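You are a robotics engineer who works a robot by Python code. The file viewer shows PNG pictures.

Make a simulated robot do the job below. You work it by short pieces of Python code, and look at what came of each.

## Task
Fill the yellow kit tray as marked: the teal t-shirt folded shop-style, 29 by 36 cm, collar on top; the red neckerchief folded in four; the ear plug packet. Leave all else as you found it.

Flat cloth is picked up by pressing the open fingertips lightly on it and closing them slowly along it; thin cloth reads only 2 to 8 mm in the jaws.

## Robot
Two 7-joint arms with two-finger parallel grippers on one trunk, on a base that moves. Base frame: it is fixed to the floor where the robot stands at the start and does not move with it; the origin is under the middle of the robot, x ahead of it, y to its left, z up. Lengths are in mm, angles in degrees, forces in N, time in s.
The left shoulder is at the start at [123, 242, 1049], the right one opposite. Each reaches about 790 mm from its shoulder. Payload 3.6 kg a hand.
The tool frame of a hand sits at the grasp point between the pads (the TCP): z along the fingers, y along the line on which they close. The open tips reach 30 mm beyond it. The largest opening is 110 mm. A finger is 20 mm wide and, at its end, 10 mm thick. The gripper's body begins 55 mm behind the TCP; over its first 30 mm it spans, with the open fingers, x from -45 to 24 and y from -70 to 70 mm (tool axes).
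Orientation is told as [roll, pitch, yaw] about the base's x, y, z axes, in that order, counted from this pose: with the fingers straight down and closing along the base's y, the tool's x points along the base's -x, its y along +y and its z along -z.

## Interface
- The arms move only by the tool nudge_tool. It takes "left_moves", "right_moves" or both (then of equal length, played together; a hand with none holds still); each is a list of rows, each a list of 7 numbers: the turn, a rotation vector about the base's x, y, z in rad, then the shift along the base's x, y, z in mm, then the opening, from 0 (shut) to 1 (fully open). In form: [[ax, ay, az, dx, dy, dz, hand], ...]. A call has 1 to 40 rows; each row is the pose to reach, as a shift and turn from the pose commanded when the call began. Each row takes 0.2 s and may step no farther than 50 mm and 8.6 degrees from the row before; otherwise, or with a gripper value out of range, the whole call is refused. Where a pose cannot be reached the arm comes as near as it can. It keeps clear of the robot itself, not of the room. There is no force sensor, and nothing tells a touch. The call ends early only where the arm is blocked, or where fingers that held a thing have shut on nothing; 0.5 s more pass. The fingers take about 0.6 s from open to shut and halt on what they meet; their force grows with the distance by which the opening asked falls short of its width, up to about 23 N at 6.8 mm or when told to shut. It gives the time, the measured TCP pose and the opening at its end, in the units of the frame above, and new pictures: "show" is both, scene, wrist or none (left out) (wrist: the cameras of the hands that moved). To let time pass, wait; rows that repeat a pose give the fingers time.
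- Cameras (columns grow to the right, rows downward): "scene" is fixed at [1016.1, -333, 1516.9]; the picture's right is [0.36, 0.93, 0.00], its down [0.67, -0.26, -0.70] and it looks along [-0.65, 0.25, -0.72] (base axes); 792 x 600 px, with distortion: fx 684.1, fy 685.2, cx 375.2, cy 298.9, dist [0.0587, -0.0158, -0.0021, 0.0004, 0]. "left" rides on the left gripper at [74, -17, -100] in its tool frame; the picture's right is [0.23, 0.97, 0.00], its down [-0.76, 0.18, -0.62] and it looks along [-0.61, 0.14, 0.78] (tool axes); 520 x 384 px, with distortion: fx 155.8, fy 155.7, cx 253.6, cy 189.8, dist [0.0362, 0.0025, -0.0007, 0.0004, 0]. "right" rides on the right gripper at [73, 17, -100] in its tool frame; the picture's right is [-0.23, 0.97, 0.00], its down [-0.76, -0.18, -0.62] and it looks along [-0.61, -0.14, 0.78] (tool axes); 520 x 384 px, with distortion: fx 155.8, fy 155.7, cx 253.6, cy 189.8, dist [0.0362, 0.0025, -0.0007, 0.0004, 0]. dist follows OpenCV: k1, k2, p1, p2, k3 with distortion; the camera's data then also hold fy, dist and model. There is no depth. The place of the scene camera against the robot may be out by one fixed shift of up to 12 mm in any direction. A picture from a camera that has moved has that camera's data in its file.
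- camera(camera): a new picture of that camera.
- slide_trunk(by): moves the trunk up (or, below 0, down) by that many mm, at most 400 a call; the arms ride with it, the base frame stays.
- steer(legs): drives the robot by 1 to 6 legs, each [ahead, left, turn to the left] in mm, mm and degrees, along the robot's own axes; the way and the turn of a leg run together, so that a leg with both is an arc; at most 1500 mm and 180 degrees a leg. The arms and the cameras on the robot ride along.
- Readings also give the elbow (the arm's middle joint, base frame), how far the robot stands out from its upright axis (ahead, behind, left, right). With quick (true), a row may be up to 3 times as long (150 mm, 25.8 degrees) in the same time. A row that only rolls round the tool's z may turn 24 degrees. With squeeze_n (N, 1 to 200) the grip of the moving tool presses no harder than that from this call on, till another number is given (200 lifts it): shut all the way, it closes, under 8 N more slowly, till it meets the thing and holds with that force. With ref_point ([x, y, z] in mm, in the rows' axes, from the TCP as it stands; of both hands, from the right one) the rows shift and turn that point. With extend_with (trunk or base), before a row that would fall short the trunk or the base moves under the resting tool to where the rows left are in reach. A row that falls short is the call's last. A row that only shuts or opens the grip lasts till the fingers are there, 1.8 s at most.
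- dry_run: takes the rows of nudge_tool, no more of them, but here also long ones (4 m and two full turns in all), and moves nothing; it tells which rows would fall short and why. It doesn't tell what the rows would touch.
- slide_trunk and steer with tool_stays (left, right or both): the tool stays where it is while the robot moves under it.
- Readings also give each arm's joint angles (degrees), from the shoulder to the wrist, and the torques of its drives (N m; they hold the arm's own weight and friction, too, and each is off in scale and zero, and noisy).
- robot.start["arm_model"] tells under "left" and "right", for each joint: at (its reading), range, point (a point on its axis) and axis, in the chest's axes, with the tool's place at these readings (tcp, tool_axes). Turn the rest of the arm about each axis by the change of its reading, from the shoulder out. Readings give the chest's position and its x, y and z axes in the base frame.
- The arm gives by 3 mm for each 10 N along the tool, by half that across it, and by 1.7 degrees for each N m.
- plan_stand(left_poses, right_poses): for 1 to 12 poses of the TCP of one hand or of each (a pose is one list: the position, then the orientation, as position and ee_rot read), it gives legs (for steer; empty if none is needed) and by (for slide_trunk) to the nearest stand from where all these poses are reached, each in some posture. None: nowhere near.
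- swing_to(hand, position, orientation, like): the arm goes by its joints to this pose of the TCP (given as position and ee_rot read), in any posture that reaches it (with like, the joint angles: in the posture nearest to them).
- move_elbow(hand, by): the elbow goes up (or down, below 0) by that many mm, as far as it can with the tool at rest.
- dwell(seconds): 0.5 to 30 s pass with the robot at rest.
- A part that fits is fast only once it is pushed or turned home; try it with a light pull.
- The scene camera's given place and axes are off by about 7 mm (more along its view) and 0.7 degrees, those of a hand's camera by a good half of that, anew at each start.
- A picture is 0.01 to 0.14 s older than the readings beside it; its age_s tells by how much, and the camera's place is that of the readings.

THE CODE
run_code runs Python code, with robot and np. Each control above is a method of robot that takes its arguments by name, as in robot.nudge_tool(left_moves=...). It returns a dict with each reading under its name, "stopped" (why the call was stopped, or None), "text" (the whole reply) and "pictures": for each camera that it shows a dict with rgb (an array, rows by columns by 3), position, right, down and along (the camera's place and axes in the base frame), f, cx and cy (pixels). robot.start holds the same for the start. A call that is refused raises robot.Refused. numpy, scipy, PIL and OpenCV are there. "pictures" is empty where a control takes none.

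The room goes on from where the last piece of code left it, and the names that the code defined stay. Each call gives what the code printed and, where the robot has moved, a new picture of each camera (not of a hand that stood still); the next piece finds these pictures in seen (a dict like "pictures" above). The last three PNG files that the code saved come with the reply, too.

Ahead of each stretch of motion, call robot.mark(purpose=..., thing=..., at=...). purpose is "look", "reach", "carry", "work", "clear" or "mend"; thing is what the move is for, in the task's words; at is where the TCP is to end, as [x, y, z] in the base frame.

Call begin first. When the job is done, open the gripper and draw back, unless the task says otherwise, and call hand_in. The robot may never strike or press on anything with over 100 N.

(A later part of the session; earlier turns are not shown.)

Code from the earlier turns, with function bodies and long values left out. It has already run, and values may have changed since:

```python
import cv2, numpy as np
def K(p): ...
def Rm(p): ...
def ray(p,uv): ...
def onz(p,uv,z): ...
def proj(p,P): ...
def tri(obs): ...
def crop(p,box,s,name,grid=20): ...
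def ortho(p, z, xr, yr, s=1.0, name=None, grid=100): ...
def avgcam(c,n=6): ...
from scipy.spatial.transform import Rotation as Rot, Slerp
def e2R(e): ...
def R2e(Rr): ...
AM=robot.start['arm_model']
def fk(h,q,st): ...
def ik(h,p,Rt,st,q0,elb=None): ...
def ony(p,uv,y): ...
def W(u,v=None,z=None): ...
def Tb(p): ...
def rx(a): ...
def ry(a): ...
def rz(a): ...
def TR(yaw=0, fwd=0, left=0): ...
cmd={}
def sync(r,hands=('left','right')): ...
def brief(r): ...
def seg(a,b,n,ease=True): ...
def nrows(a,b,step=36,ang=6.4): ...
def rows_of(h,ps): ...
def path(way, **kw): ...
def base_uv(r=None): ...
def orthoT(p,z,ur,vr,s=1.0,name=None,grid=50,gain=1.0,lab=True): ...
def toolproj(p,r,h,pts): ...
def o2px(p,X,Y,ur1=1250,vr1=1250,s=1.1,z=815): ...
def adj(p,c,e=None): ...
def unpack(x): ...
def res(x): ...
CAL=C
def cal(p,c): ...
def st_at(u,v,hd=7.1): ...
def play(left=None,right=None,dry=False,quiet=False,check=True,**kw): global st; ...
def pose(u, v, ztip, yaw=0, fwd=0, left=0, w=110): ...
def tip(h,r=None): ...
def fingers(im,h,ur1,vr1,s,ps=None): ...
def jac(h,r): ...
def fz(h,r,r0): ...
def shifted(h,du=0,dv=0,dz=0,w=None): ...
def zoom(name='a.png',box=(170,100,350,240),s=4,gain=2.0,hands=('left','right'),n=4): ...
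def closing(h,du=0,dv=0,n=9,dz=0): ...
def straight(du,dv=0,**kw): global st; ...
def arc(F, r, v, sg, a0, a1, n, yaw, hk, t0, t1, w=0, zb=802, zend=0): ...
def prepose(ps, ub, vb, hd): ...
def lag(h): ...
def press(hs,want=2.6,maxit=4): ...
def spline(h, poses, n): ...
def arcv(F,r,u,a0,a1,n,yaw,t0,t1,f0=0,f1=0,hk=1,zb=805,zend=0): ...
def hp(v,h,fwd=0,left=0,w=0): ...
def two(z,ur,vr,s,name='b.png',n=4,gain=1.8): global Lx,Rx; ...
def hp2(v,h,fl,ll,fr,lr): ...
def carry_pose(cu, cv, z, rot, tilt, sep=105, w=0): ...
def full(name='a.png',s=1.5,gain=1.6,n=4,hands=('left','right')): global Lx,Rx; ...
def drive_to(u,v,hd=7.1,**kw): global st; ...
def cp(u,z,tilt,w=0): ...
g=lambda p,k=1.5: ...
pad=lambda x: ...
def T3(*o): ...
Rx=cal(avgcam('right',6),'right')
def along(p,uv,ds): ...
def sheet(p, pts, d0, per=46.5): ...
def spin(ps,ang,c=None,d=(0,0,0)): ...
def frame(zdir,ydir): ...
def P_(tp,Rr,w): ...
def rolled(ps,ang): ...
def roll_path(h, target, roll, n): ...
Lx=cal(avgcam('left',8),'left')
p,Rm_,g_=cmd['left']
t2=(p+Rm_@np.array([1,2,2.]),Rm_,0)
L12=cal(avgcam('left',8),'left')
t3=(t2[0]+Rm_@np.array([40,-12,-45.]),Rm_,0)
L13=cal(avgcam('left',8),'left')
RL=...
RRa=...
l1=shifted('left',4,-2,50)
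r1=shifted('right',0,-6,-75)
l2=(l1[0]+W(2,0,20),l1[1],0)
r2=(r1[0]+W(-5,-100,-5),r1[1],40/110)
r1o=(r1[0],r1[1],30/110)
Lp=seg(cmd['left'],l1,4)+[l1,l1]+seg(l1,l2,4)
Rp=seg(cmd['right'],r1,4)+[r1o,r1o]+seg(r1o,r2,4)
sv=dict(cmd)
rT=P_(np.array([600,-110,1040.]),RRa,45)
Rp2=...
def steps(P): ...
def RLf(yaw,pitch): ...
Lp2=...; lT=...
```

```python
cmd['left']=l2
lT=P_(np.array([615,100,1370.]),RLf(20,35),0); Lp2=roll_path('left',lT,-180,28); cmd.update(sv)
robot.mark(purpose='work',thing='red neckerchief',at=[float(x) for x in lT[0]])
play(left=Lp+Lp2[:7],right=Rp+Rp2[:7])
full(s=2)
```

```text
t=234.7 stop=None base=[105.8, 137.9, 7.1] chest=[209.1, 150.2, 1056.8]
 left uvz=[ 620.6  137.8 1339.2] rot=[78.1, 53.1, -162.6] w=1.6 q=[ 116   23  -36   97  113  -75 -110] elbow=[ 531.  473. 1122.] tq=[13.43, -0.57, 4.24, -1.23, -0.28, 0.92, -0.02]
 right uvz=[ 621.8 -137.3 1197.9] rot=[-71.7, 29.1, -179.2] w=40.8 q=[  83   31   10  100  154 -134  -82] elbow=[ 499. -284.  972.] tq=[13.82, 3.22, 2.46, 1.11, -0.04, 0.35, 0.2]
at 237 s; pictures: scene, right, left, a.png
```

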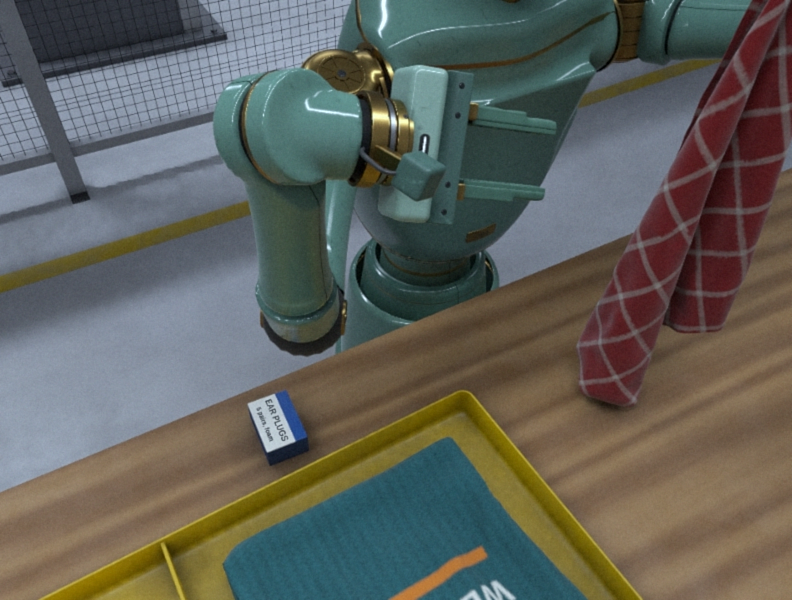

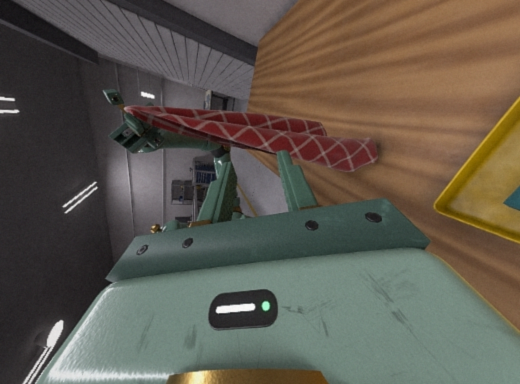

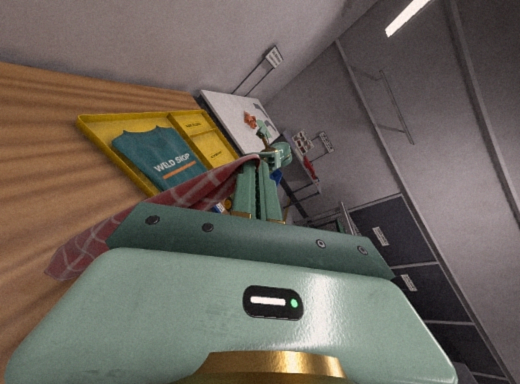

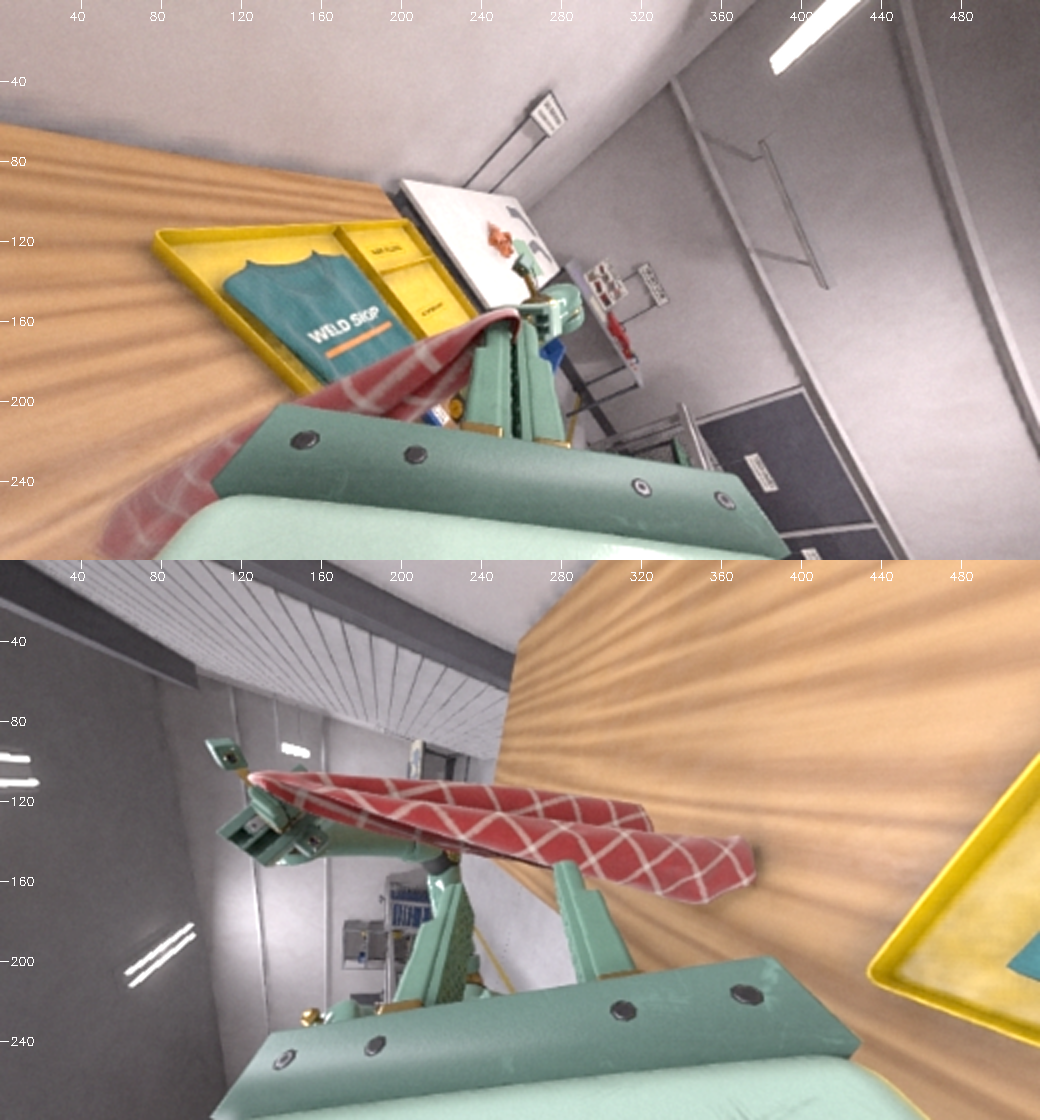

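```python
Sa=cal(avgcam('scene',4),'scene') if 'scene' in CAL else avgcam('scene',4); Ra=Rx
rT=P_(np.array([590,-90,1020.]),RRa,45)
Rp3=seg(cmd['right'],rT,14)
play(left=Lp2[7:],right=Rp3,dry=True)
play(left=Lp2[7:],right=Rp3)
robot.dwell(seconds=1.0)
full(s=2)
Sb=cal(avgcam('scene',4),'scene'); Lb,Rb=Lx,Rx
crop(g(Sb),(542,0,792,420),2.5,'b.png',20)
```

```text
every row is in reach
Traceback (most recent call last):
  File "code97", line 6, in <module>
    play(left=Lp2[7:],right=Rp3)
    ~~~~^^^^^^^^^^^^^^^^^^^^^^^^
  File "code14", line 19, in play
    raise RuntimeError('STOPPED/SHORT '+r['text'])
RuntimeError: STOPPED/SHORT time: 239.8
left_position: [593.7, 205.8, 1359.8]
left_ee_rot: [70.8, -7.8, -150.6]
left_width: 1.6
left_joint angles: [132.8, 24.3, -50.3, 83.3, 130.8, -81.2, -50.9]
left_joint torques: [12.63, 0.49, 4.67, -1.81, -0.04, 0.83, -0.07]
left_elbow: [438.1, 530.9, 1196.1]
right_position: [609.0, -52.7, 1107.8]
right_ee_rot: [-74.6, 65.1, -176.2]
right_width: 43.7
right_joint angles: [60.5, 20.1, 25.3, 117.9, 148.7, -130.5, -122.5]
right_joint torques: [11.98, 3.66, 1.93, 1.89, -0.11, 0.46, 0.1]
right_elbow: [489.0, -177.9, 859.9]
left joints allow a turn about the tool's z of: [140.0, -250.0]
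right joints allow a turn about the tool's z of: [360.0, -70.0]
trunk travel left (down, up): [-169.0, 594.0]
robot x, y, heading: [105.8, 138.1, 7.1]
stands out: [540.0, 300.0, 430.0, 490.0]
chest position: [209.7, 150.3, 1055.6]
chest axes: [[0.9499, 0.118, -0.2894], [-0.1232, 0.9924, 0.0001], [0.2872, 0.0355, 0.9572]]
stopped in row 10 (right hand): the arm was blocked; the commanded pose is now the measured one
at 240 s; pictures: scene, right, left
```

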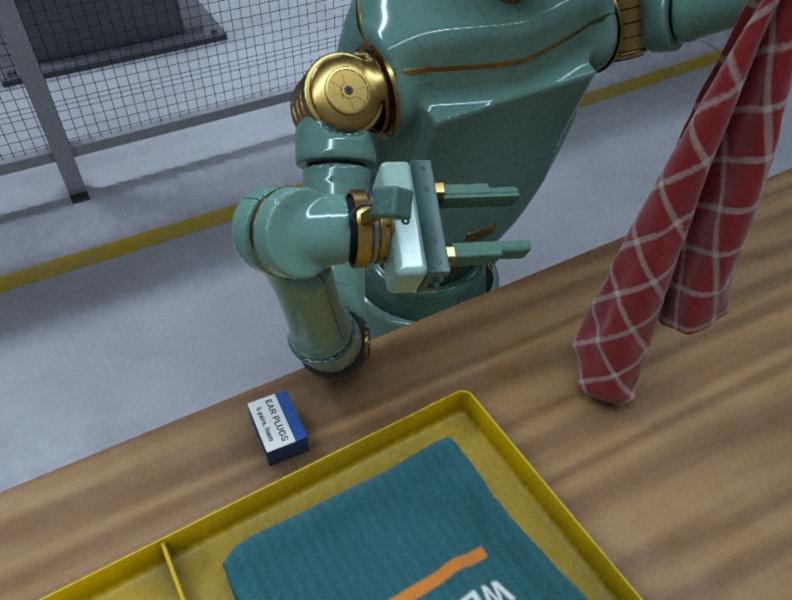

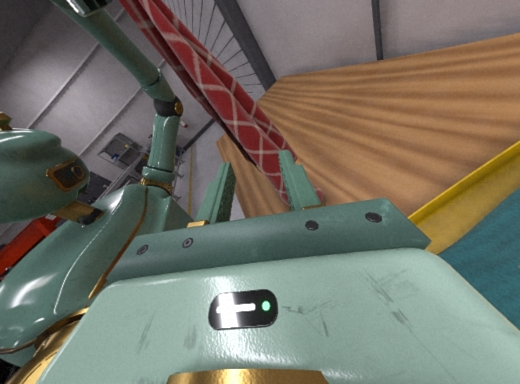

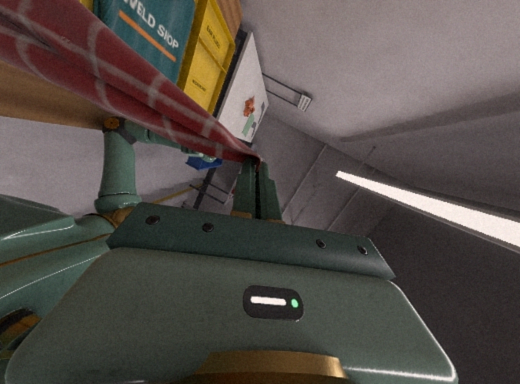

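```python
robot.mark(purpose='mend',thing='right elbow off the table edge',at=[float(x) for x in cmd['right'][0]])
r=robot.move_elbow(hand='right',by=220); st=r; sync(r); brief(r); print(r['text'][-300:])
```

```text
t=242.5 stop=None base=[105.8, 138.0, 7.1] chest=[210.1, 150.1, 1055.1]
 left uvz=[ 615.1  130.9 1359.4] rot=[70.8, -7.9, -150.6] w=1.6 q=[133  24 -50  83 131 -81 -51] elbow=[ 501.  473. 1195.] tq=[13.42, -0.37, 4.89, -2.47, -0.02, 0.76, -0.12]
 right uvz=[ 597.7 -127.9 1107.9] rot=[-75.0, 65.0, -176.7] w=43.7 q=[  46   65    3  118  152  -70 -172] elbow=[ 335. -400.  948.] tq=[8.71, 7.77, 7.38, 0.64, 0.11, 0.48, 0.19]
 approached as far as the arm can: row 1
trunk travel left (down, up): [-169.0, 594.0]
robot x, y, heading: [105.8, 138.0, 7.1]
stands out: [540.0, 300.0, 430.0, 600.0]
chest position: [210.1, 150.1, 1055.1]
chest axes: [[0.9496, 0.1179, -0.2903], [-0.1231, 0.9924, 0.0001], [0.2881, 0.0357, 0.9569]]
at 243 s; pictures: scene
```

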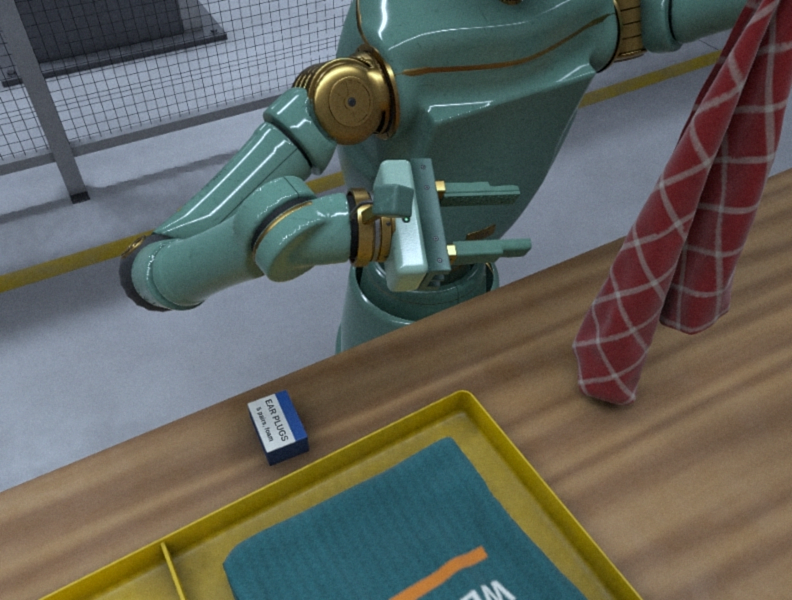

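```python
lT=P_(np.array([612,100,1380.]),RLf(20,33),0)
robot.mark(purpose='work',thing='red neckerchief',at=[float(x) for x in lT[0]])
Lp3=seg(cmd['left'],lT,13); print(steps([cmd['left']]+Lp3))
play(left=Lp3)
robot.dwell(seconds=1.0)
full(s=2)
Sb=cal(avgcam('scene',4),'scene'); Lb,Rb=Lx,Rx
crop(g(Sb),(542,0,792,420),2.5,'b.png',20)
```

```text
(np.float64(3.7856014583196576), np.float64(7.953601172159698))
t=246.0 stop=None base=[105.8, 137.9, 7.1] chest=[209.7, 150.1, 1054.9]
 left uvz=[ 602.4  123.3 1396.7] rot=[0.6, -56.8, -63.5] w=1.6 q=[ 148   14  -57   59  148 -104   33] elbow=[ 468.  417. 1264.] tq=[11.85, 1.88, 3.74, -1.5, -0.06, 0.76, -0.08]
 right uvz=[ 597.5 -127.6 1108.4] rot=[-75.0, 65.0, -176.8] w=43.7 q=[  46   64    3  118  152  -70 -172] elbow=[ 335. -400.  947.] tq=[8.87, 8.26, 7.17, 0.58, 0.14, 0.54, 0.13]
at 247 s; pictures: scene, left, a.png, b.png
```

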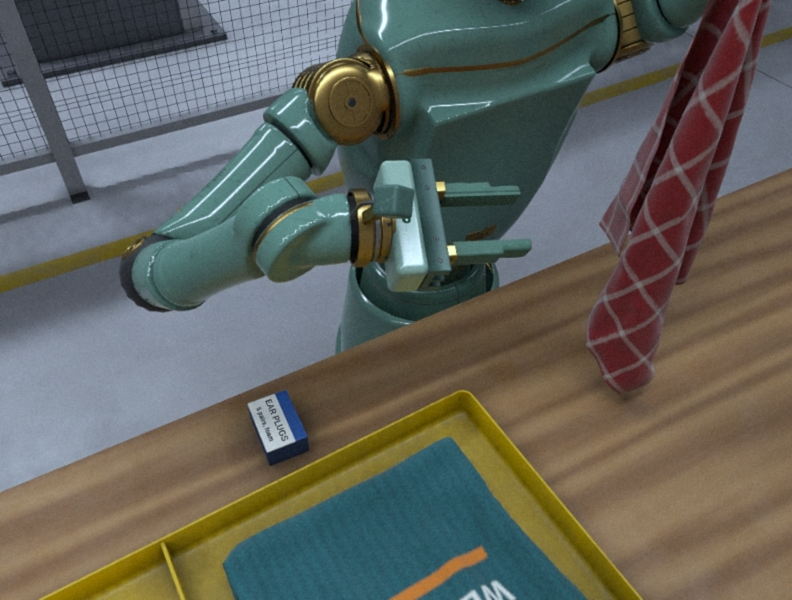

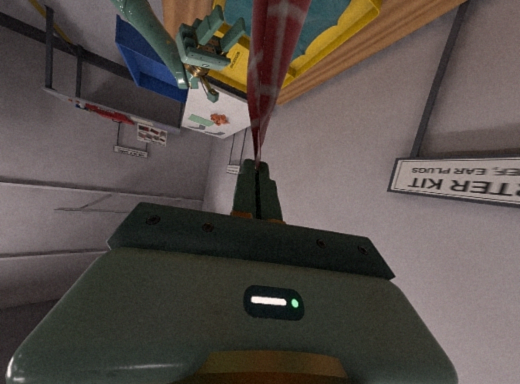

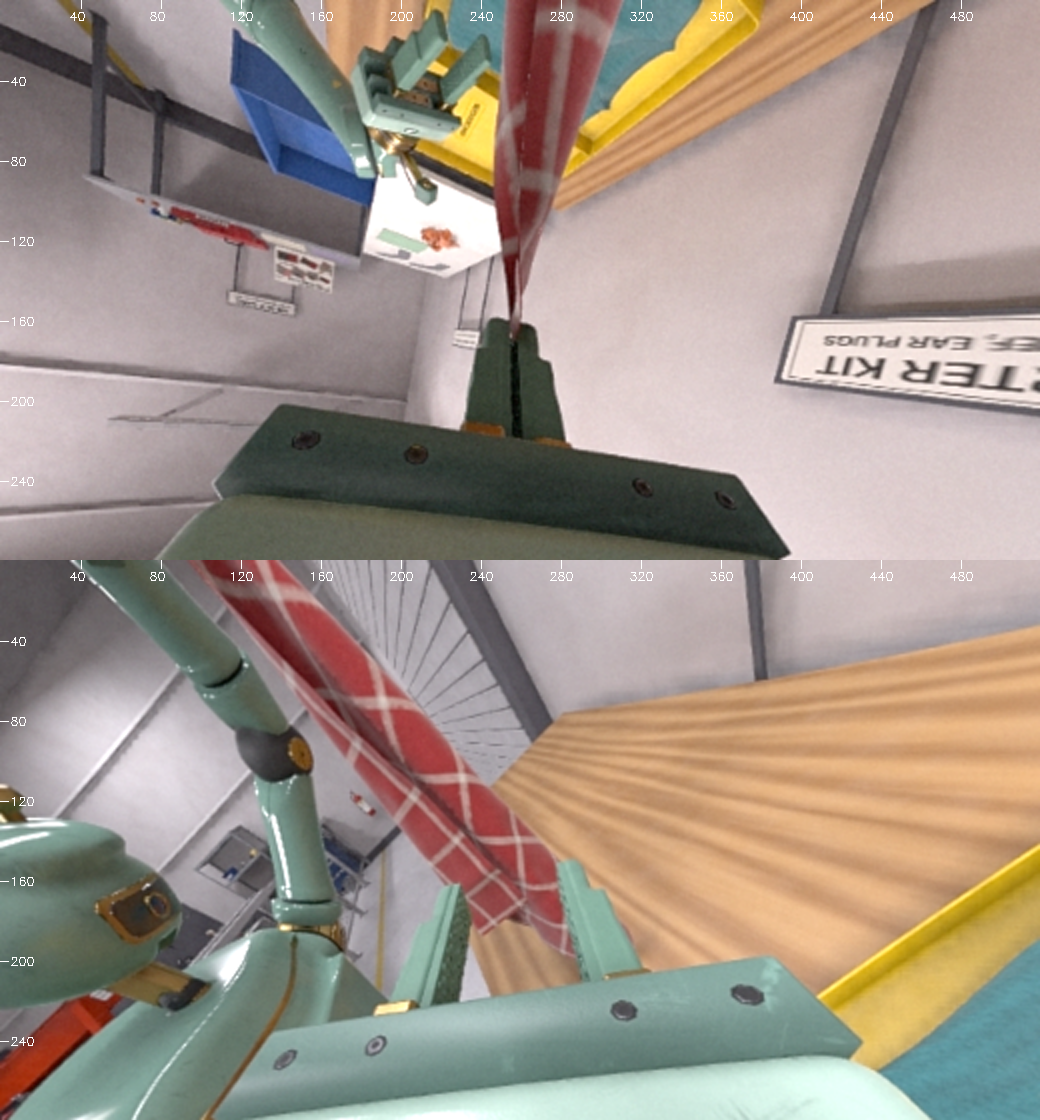

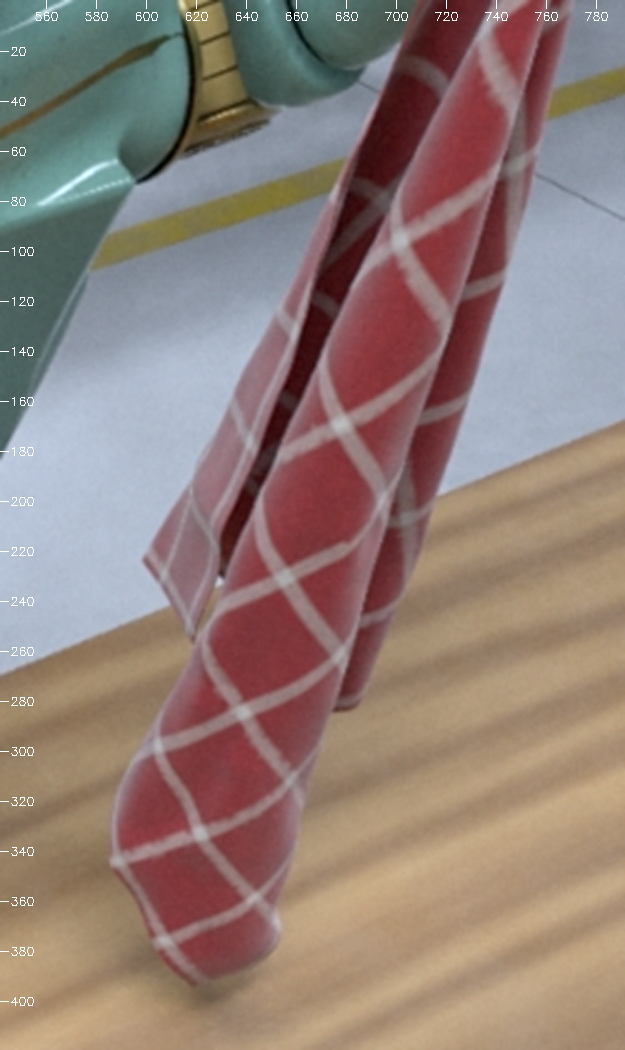

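```python
Sb=cal(avgcam('scene',12),'scene'); Rb=cal(avgcam('right',12),'right')
crop(g(Sb,1.6),(580,140,700,300),6,'a.png',10)
crop(g(Rb,1.5),(190,105,295,205),9,'b.png',10)
```

```text
at 247 s; pictures: a.png, b.png
```

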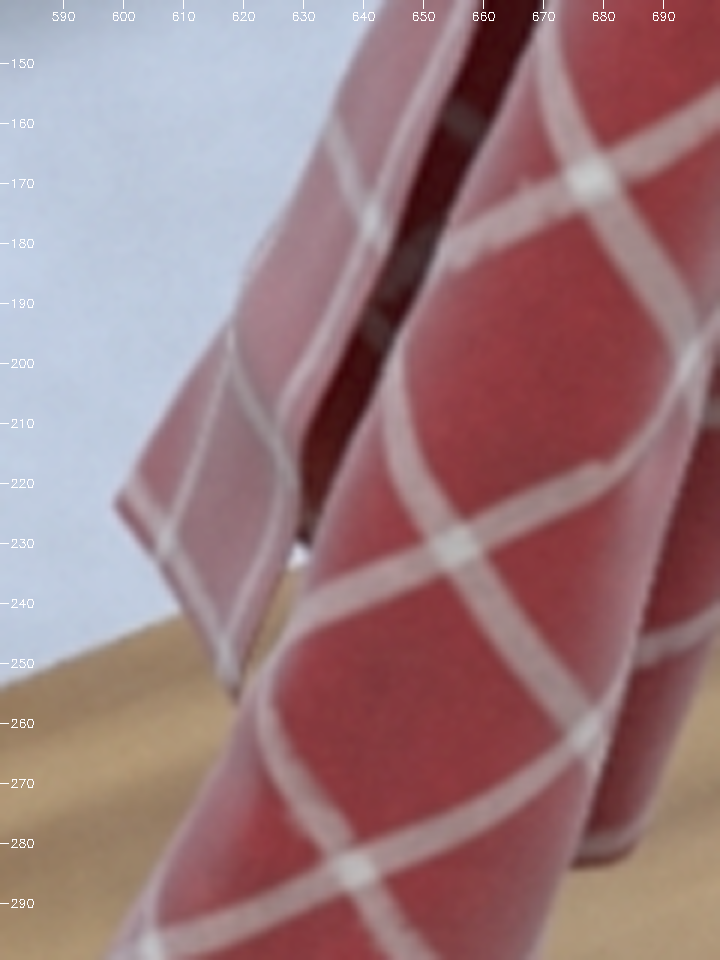

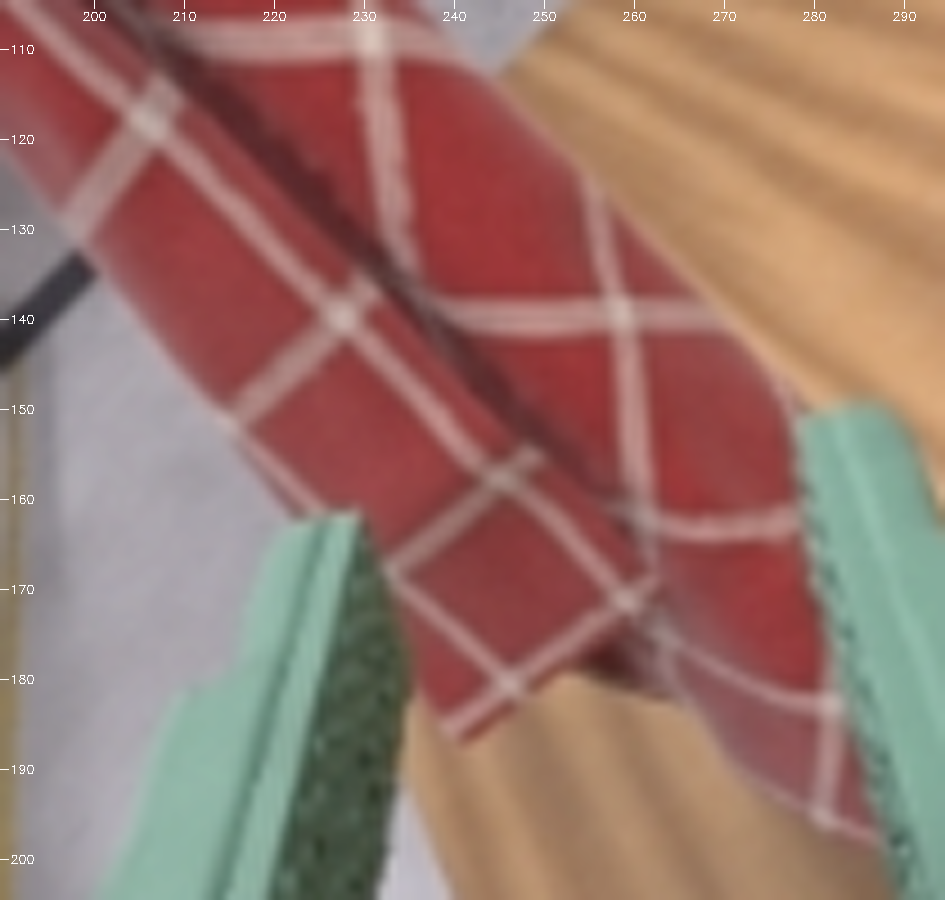

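```python
Q={}
for k,(a,b) in {'D':((618.7,257),(263.5,170.5)),'d0':((617,250),(259.2,171)),'d1':((606.7,230.5),(246.2,180.7)),'dE':((598.7,223),(240.5,187.3)),'u1':((626,215),(245.3,157.5)),'u1b':((618,197),(233.5,168.3)),'u2':((641.3,177),(227.5,139.8)),'m1':((655,230.5),(258.7,139.5)),'m2':((677.5,169.5),(230.5,108.7)),'m3':((623.3,256),(261,162))}.items():
    print(k,end=' '); Q[k]=T3((Sb,a),(Rb,b))
print(tip('left'))
```

```text
D [608.   52.8 995.8] 0.6
d0 [600.7  55.7 999.9] 1.0
d1 [562.5  77.3 990.8] 0.7
dE [539.1  88.6 980.8] 0.8
u1 [ 598.2   54.1 1047. ] 0.3
u1b [ 562.2   78.9 1036.5] 0.9
u2 [ 596.4   59.8 1093.4] 0.1
m1 [ 639.3   51.6 1056.5] 0.6
m2 [ 634.4   56.7 1126.6] 0.6
m3 [ 617.9   45.2 1015. ] 4.9
[ 611.    99.7 1380.3]
at 247 s; pictures: none, as the robot has not moved
```

```python
print(np.array(AM['right']['range']).T)
def RRf(az,pitch):
    a=np.radians(az); z=np.array([np.cos(a)*np.cos(np.radians(pitch)),np.sin(a)*np.cos(np.radians(pitch)),-np.sin(np.radians(pitch))]); y=np.array([-np.sin(a),np.cos(a),0])
    R_=frame(z,y)
    return R_ if R_[2,0]<0 else frame(z,-y)
q0=np.array(st['right_joint angles'],float); q0[6]=0
for az in (110,125,135,145):
    for pi in (10,25):
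        R_=RRf(az,pi); ps=P_(Q['D']+[0,0,12],R_,30)
        for eb in (960,1020):
            q,e,el=ik('right',ps[0],R_,st,q0,eb); print(az,pi,q.round(),round(e,1),Tb(el).round())
```

```text
[[ -66.  -23. -147.    2. -164. -164. -172.]
 [ 170.  147.  147.  144.  164.  164.  172.]]
110 10 [ 74.  40. -42.  98. 164. -90. -33.] 0.1 [ 467. -305.  930.]
110 10 [ 74.  40. -42.  98. 164. -90. -33.] 0.2 [ 467. -306.  930.]
110 25 [ 82.  39. -44.  99. 158. -99. -20.] 0.0 [ 485. -300.  960.]
110 25 [ 94.  46. -62.  99. 164. -87. -33.] 0.0 [ 478. -324. 1009.]
125 10 [  67.   17.  -20.   89.  164. -125.   -8.] 19.1 [ 493. -201.  876.]
125 10 [  67.   17.  -20.   89.  164. -125.   -8.] 19.1 [ 493. -201.  877.]
125 25 [  78.   24.  -32.   90.  164. -125.  -10.] 13.6 [ 511. -233.  929.]
125 25 [  78.   24.  -33.   90.  164. -125.  -10.] 13.6 [ 511. -234.  929.]
135 10 [  68.   14.  -24.   88.  164. -126.  -10.] 42.5 [ 500. -185.  879.]
135 10 [  68.   14.  -24.   88.  164. -126.  -10.] 42.4 [ 500. -185.  879.]
135 25 [  79.   22.  -36.   88.  164. -126.  -14.] 35.0 [ 517. -218.  931.]
135 25 [  79.   22.  -36.   88.  164. -126.  -14.] 35.0 [ 517. -219.  931.]
145 10 [  69.   12.  -27.   86.  164. -127.  -12.] 65.4 [ 505. -171.  883.]
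145 10 [  69.   12.  -27.   86.  164. -127.  -12.] 65.3 [ 505. -171.  883.]
145 25 [  80.   20.  -40.   87.  164. -127.  -19.] 55.7 [ 523. -206.  935.]
145 25 [  80.   20.  -40.   87.  164. -127.  -19.] 55.7 [ 523. -207.  935.]
at 247 s; pictures: none, as the robot has not moved
```

```python
qL=np.array(st['left_joint angles'],float)
for (u,v) in [(608,53),(530,53),(530,120),(570,120),(520,170)]:
    for az in (115,125,135):
        for pi in (25,42):
            R_=RRf(az,pi); ps=P_(np.array([u,v,1008.]),R_,30)
            q,e,el=ik('right',ps[0],R_,st,np.array([82,39,-44,99,150,-99,-20.]),990); print((u,v),az,pi,q.round(),round(e,1),Tb(el).round())
    for yw in (20,0,-10):
        ps=P_(np.array([u+3,v+47,1380.]),RLf(yw,33),0)
        q,e,el=ik('left',ps[0],ps[1],st,qL); print('   left',yw,q.round(),round(e,1))
```

```text
(608, 53) 115 25 [  86.   39.  -50.   95.  164. -101.  -25.] 0.0 [ 493. -297.  977.]
(608, 53) 115 42 [  90.   32.  -45.   96.  158. -119.   -5.] 0.0 [ 514. -268.  990.]
(608, 53) 125 25 [  78.   24.  -33.   90.  164. -125.  -10.] 13.6 [ 511. -233.  929.]
(608, 53) 125 42 [  92.   29.  -48.   91.  164. -125.  -11.] 6.2 [ 523. -253.  998.]
(608, 53) 135 25 [  79.   22.  -36.   88.  164. -126.  -14.] 35.0 [ 517. -218.  931.]
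(608, 53) 135 42 [  93.   27.  -51.   89.  164. -125.  -18.] 23.7 [ 529. -241.  999.]
   left 20 [ 148.   14.  -57.   59.  148. -104.   33.] 0.0
   left 0 [ 146.    6.  -49.   38.  163. -121.   18.] 0.0
   left -10 [ 150.   -6.  -20.   11.  155. -147.   19.] 2.8
(530, 53) 115 25 [ 87.  50. -55. 115. 162. -85. -28.] 0.0 [ 456. -343.  990.]
(530, 53) 115 42 [  88.   41.  -45.  115.  156. -106.   -2.] 0.0 [ 489. -306.  990.]
(530, 53) 125 25 [  73.   32.  -33.  109.  164. -113.   -9.] 6.1 [ 484. -273.  919.]
(530, 53) 125 42 [  90.   37.  -47.  109.  164. -115.   -7.] 0.1 [ 503. -287.  992.]
(530, 53) 135 25 [  75.   29.  -37.  107.  164. -115.  -13.] 28.5 [ 495. -254.  918.]
(530, 53) 135 42 [  92.   34.  -52.  108.  164. -114.  -15.] 18.5 [ 511. -275.  996.]
   left 20 [ 151.   20.  -56.   75.  150. -100.   44.] 0.0
   left 0 [ 145.   15.  -50.   64.  163. -109.   28.] 0.0
   left -10 [ 139.    6.  -34.   55.  164. -126.   32.] 0.0
(530, 120) 115 25 [ 90.  40. -59. 114. 153. -77. -25.] 0.0 [ 494. -299.  990.]
(530, 120) 115 42 [  91.   29.  -49.  113.  147. -102.    2.] 0.0 [ 522. -253.  990.]
(530, 120) 125 25 [ 91.  34. -60. 106. 162. -89. -28.] 0.0 [ 510. -275.  990.]
(530, 120) 125 42 [  91.   25.  -50.  106.  155. -110.   -4.] 0.0 [ 531. -233.  990.]
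(530, 120) 135 25 [  78.   18.  -39.   99.  164. -119.   -9.] 5.3 [ 521. -198.  924.]
(530, 120) 135 42 [  92.   21.  -50.  100.  164. -121.   -6.] 0.0 [ 539. -208.  990.]
   left 20 [ 150.   29.  -55.   78.  157. -106.   43.] 0.0
   left 0 [ 138.   16.  -32.   66.  164. -129.   43.] 0.0
   left -10 [ 132.    7.  -17.   63.  164. -141.   48.] 10.2
(570, 120) 115 25 [ 91.  36. -59. 104. 156. -83. -27.] 0.0 [ 505. -283.  990.]
(570, 120) 115 42 [  91.   27.  -49.  103.  149. -107.   -1.] 0.0 [ 528. -239.  990.]
(570, 120) 125 25 [ 90.  30. -57.  95. 164. -98. -27.] 0.0 [ 521. -252.  984.]
(570, 120) 125 42 [  92.   22.  -48.   96.  157. -118.   -5.] 0.0 [ 537. -215.  990.]
(570, 120) 135 25 [  80.   15.  -38.   90.  164. -125.   -9.] 11.3 [ 528. -181.  929.]
(570, 120) 135 42 [  94.   19.  -51.   90.  164. -125.  -10.] 4.4 [ 544. -197.  998.]
   left 20 [ 148.   26.  -56.   71.  155. -107.   38.] 0.0
   left 0 [ 139.   15.  -35.   56.  164. -131.   36.] 0.0
   left -10 [ 135.    4.  -15.   50.  164. -150.   45.] 8.9
(520, 170) 115 25 [ 92.  32. -62. 113. 145. -71. -21.] 0.0 [ 517. -263.  990.]
(520, 170) 115 42 [ 92.  21. -52. 111. 140. -99.   6.] 0.0 [ 539. -210.  990.]
(520, 170) 125 25 [ 92.  27. -62. 105. 156. -83. -27.] 0.0 [ 528. -239.  990.]
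(520, 170) 125 42 [  92.   18.  -52.  105.  149. -107.   -1.] 0.0 [ 544. -191.  990.]
(520, 170) 135 25 [ 92.  21. -60.  96. 164. -98. -27.] 0.0 [ 539. -206.  984.]
(520, 170) 135 42 [  92.   13.  -51.   97.  157. -117.   -5.] 0.0 [ 549. -167.  990.]
   left 20 [ 151.   36.  -55.   79.  163. -110.   43.] 0.0
   left 0 [ 133.   18.  -22.   73.  164. -135.   52.] 12.0
   left -10 [ 129.   14.  -16.   71.  164. -136.   48.] 24.5
at 247 s; pictures: none, as the robot has not moved
```

```python
lT=P_(np.array([565,125,1385.]),RLf(0,33),0)
Dp=np.array([546,82,1001.])
RD=RRf(118,35); zD=Tb(RD[:,2])
rT=P_(Dp+[0,0,10]-95*zD,RD,30)
rel=Rot.from_matrix(cmd['right'][1].T@RD).as_rotvec(); print(np.degrees(rel))
Rp=roll_path('right',rT,150,24); Lp=seg(cmd['left'],lT,16)
print(steps([cmd['right']]+Rp),steps([cmd['left']]+Lp),Tb(rT[0]))
q=np.array(st['right_joint angles'],float)
for p in Rp[2::3]:
    q,e,el=ik('right',p[0],p[1],st,q); print(q.round(),round(e,1),Tb(el).round())
play(left=Lp,right=Rp,dry=True)
```

```text
[-45.1 -46.  127.2]
(np.float64(6.352064748903154), np.float64(7.704613710818639)) (np.float64(3.6548657486516913), np.float64(1.5576171875000038)) [ 594.1   -8.4 1082.7]
[  53.   66.   -5.  116.  155.  -72. -162.] 0.0 [ 344. -403.  962.]
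[  63.   66.  -16.  114.  158.  -76. -145.] 0.0 [ 360. -401.  977.]
[  74.   64.  -28.  111.  161.  -82. -123.] 0.0 [ 383. -394.  991.]
[ 83.  60. -36. 108. 164. -89. -98.] 0.0 [ 410. -381. 1002.]
[  83.   50.  -31.  104.  164. -103.  -64.] 0.0 [ 450. -347.  985.]
[  82.   39.  -26.  102.  164. -117.  -30.] 5.7 [ 483. -305.  967.]
[  85.   37.  -31.  101.  164. -118.  -14.] 13.5 [ 494. -294.  977.]
[  88.   36.  -35.  101.  164. -118.   -2.] 18.9 [ 502. -286.  985.]
right hand would fall short: row 17, 18, 19, 20, 21, 22, 23, 24 (row 17: joint 5 at its end (1 is at the shoulder); short by 5.0 mm and 5.0 degrees; another posture of the arm reaches the last pose; with extend_with the robot looks for a place from which the rows are in reach)
at 247 s; pictures: scene
```

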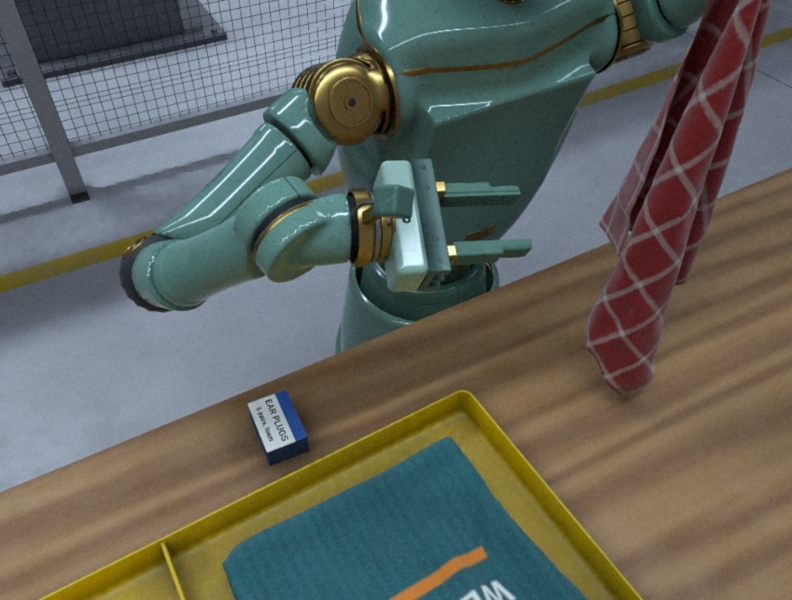

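```python
for (lu,lv,az,pi) in [(560,150,108,38),(560,150,112,40),(555,140,105,38)]:
    lT=P_(np.array([lu,lv,1385.]),RLf(0,33),0)
    Dp=np.array([lu-19,lv-43,1001.])
    RD=RRf(az,pi); zD=Tb(RD[:,2])
    rT=P_(Dp+[0,0,10]-85*zD,RD,30)
    Rp=roll_path('right',rT,150,24); Lp=seg(cmd['left'],lT,16)
    q=np.array(st['right_joint angles'],float)
    for p in Rp: q,e,el=ik('right',p[0],p[1],st,q)
    print(q.round(),round(e,1),Tb(el).round())
    play(left=Lp,right=Rp,dry=True)
```

```text
[111.  49. -67. 108. 164. -90. -16.] 0.0 [ 467. -338. 1076.]
every row is in reach
[ 104.   43.  -56.  104.  164. -102.   -9.] 0.0 [ 491. -313. 1053.]
every row is in reach
[112.  53. -67. 112. 163. -87. -15.] 0.0 [ 451. -353. 1078.]
every row is in reach
at 247 s; pictures: scene
```

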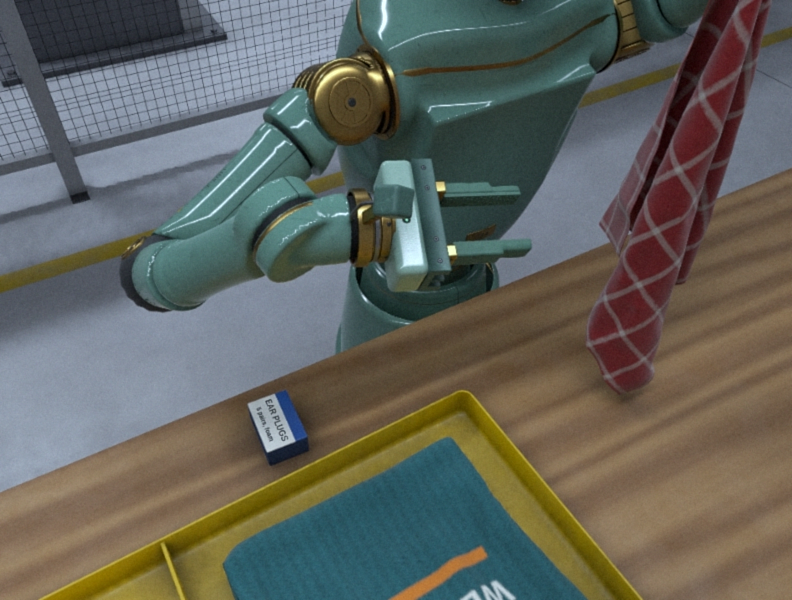

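```python
lu,lv,az,pi=560,150,108,38
lT=P_(np.array([lu,lv,1385.]),RLf(0,33),0)
Dp=np.array([lu-19,lv-43,1001.])
RD=RRf(az,pi); zD=Tb(RD[:,2])
rT=P_(Dp+[0,0,10]-90*zD,RD,30)
Rp=roll_path('right',rT,150,24); Lp=seg(cmd['left'],lT,14)
print(steps([cmd['right']]+Rp))
robot.mark(purpose='reach',thing='red neckerchief',at=[float(x) for x in P_(Dp+[0,0,10]+15*zD,RD,30)[0]])
play(left=Lp,right=Rp[:14])
if st['right_elbow'][2]>915:
    play(right=Rp[14:])
    robot.dwell(seconds=0.5)
Sb=cal(avgcam('scene',12),'scene'); Rb=cal(avgcam('right',12),'right')
crop(g(Sb,1.6),(560,60,792,380),3,'a.png',20)
crop(g(Rb,1.7),(150,0,370,220),4.5,'b.png',10)
```

```text
(np.float64(7.764486956540996), np.float64(7.74594959441714))
t=250.9 stop=None base=[105.8, 137.9, 7.1] chest=[209.6, 150.1, 1056.5]
 left uvz=[ 559.9  175.1 1401.4] rot=[0.2, -56.7, -83.0] w=1.6 q=[ 141   15  -39   58  164 -125   34] elbow=[ 486.  427. 1242.] tq=[12.66, -0.45, 2.95, -0.77, 0.2, 0.76, -0.07]
 right uvz=[ 581.3  -39.9 1094.3] rot=[-62.1, -22.8, 178.2] w=34.8 q=[ 86  59 -39 114 158 -86 -75] elbow=[ 419. -377. 1011.] tq=[11.26, 2.26, 7.48, -0.13, 0.12, 0.53, 0.09]
t=254.1 stop=None base=[105.8, 137.9, 7.1] chest=[209.8, 150.3, 1055.4]
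 left uvz=[ 560.1  175.  1401.3] rot=[0.2, -56.7, -83.0] w=1.6 q=[ 141   15  -39   58  164 -126   34] elbow=[ 485.  426. 1242.] tq=[12.46, 0.22, 3.2, -0.57, 0.26, 0.67, -0.09]
 right uvz=[ 570.1   17.5 1084.6] rot=[-0.4, -52.3, 115.2] w=31.9 q=[110  50 -65 108 164 -91 -15] elbow=[ 466. -339. 1073.] tq=[12.69, -0.03, 7.64, -0.71, 0.11, 0.47, 0.2]
at 255 s; pictures: scene, right, left, a.png, b.png
```

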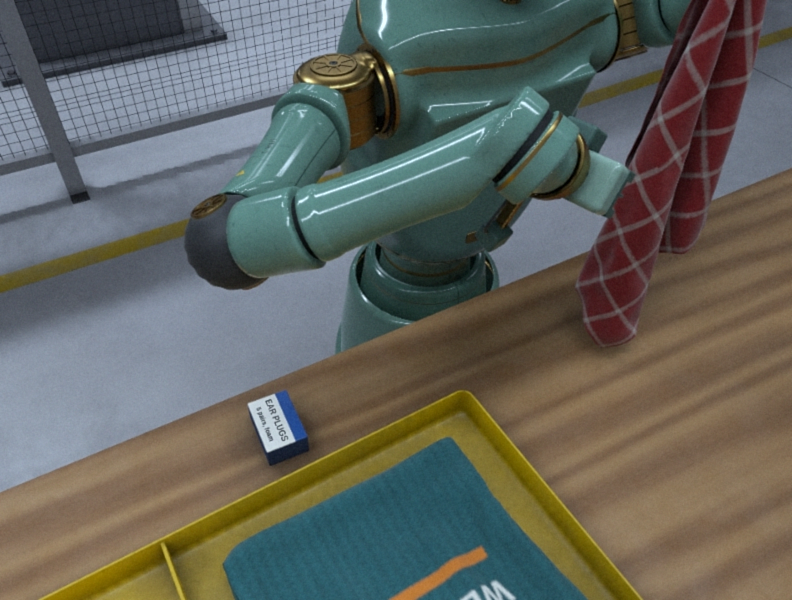

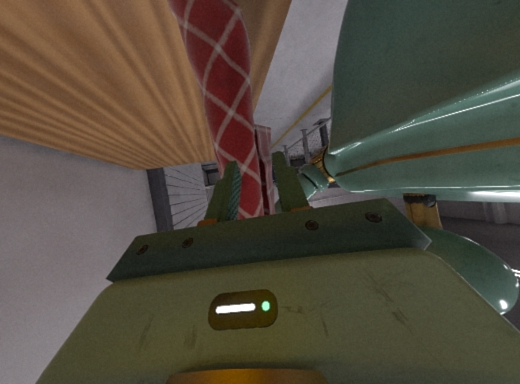

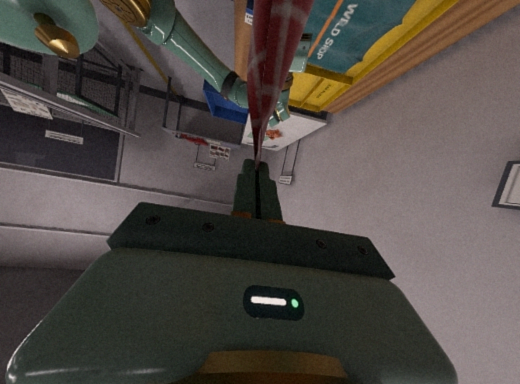

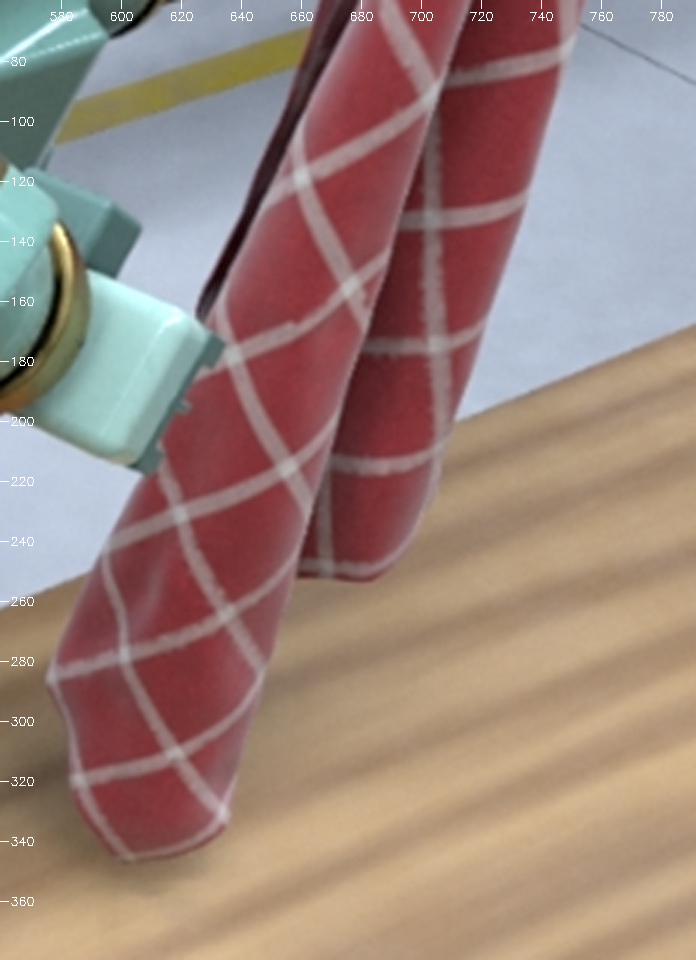

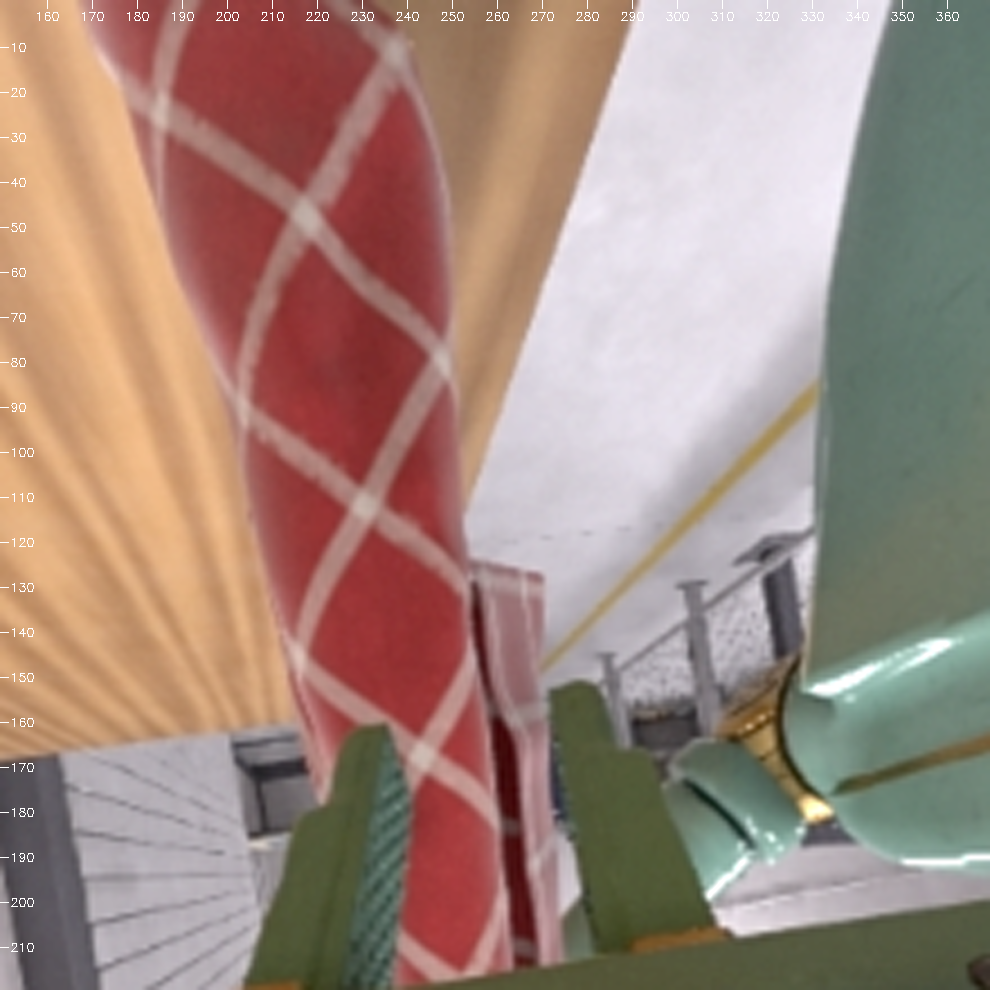

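```python
crop(g(Rb,1.8),(230,110,290,220),9,'b.png',5)
o=np.array(Rb['position']); print('cam',Tb(o))
def tool(h,X): return (W(X)-cmd[h][0])@cmd[h][1]
for k,(a,b) in {'l1':((620,231),(231,112)),'l2':((637,178),(243.5,168.5)),'l0':((601,278),(217.5,47.5)),'l3':((595.5,243),(248,80))}.items():
    print(k,end=' '); X=T3((Sb,a),(Rb,b)); print('   tool',tool('right',X))
for uv in [(257,127.5),(263.5,159.5),(268.5,190.5)]:
    d=Tb(ray(Rb,uv)[0]); print(uv,d.round(3),[ (t,(Tb(o)+d*t/np.hypot(d[0],d[1])).round(1)) for t in (200,220,240)])
```

```text
cam [ 595.3 -105.1 1087.7]
l1 [572.1  88.8 990. ] 0.9
   tool [ 33.1 -24.  111.7]
l2 [ 567.8   93.5 1060.4] 1.2
   tool [-26.  -21.3  73. ]
l0 [576.2  77.3 923.1] 0.4
   tool [ 93.3 -24.3 143.3]
l3 [545.1  86.9 952.9] 0.1
   tool [ 58.4   2.4 139.7]
(257, 127.5) [-0.2  0.9 -0.4] [(200, array([ 543.5,   88.1, 1011.5])), (220, array([ 538.3,  107.4, 1003.8])), (240, array([533.2, 126.7, 996.2]))]
(263.5, 159.5) [-0.3  0.9 -0.2] [(200, array([ 542.3,   87.8, 1052.7])), (220, array([ 537. ,  107.1, 1049.2])), (240, array([ 531.7,  126.4, 1045.7]))]
(268.5, 190.5) [-0.3  1.   0. ] [(200, array([ 542.8,   87.9, 1092.7])), (220, array([ 537.5,  107.2, 1093.3])), (240, array([ 532.3,  126.5, 1093.8]))]
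at 255 s; pictures: b.png
```

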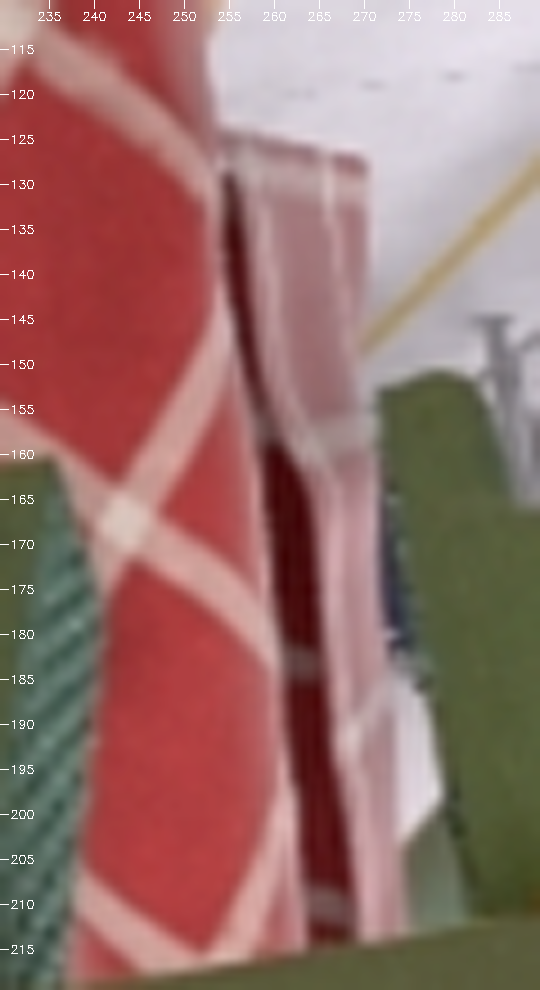

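```python
az=113; RD=RRf(az,38)
hh=np.array([np.cos(np.radians(az)),np.sin(np.radians(az)),0]); nn=np.array([-hh[1],hh[0],0]); print(Tb(RD[:,1]),nn)
E=np.array([539,105,1060.])
t1=P_(E+9*nn-20*hh,RD,24)
play(right=seg(cmd['right'],t1,4))
Rc=cal(avgcam('right',12),'right')
crop(g(Rc,1.8),(205,90,305,225),7,'b.png',10)
```

```text
[-0.9 -0.4 -0. ] [-0.9 -0.4  0. ]
t=255.7 stop=None base=[105.8, 137.9, 7.1] chest=[209.8, 150.5, 1055.5]
 left uvz=[ 559.9  175.1 1401.3] rot=[0.2, -56.7, -83.0] w=1.6 q=[ 141   15  -39   58  164 -126   34] elbow=[ 485.  426. 1242.] tq=[11.77, 0.16, 3.08, -0.59, 0.2, 0.7, -0.04]
 right uvz=[ 547.5   62.4 1078.6] rot=[-0.2, -52.2, 120.4] w=23.8 q=[109  43 -65 110 161 -88 -15] elbow=[ 491. -311. 1072.] tq=[13.75, -0.22, 8.05, -1.27, 0.11, 0.42, 0.18]
at 256 s; pictures: scene, right, b.png
```

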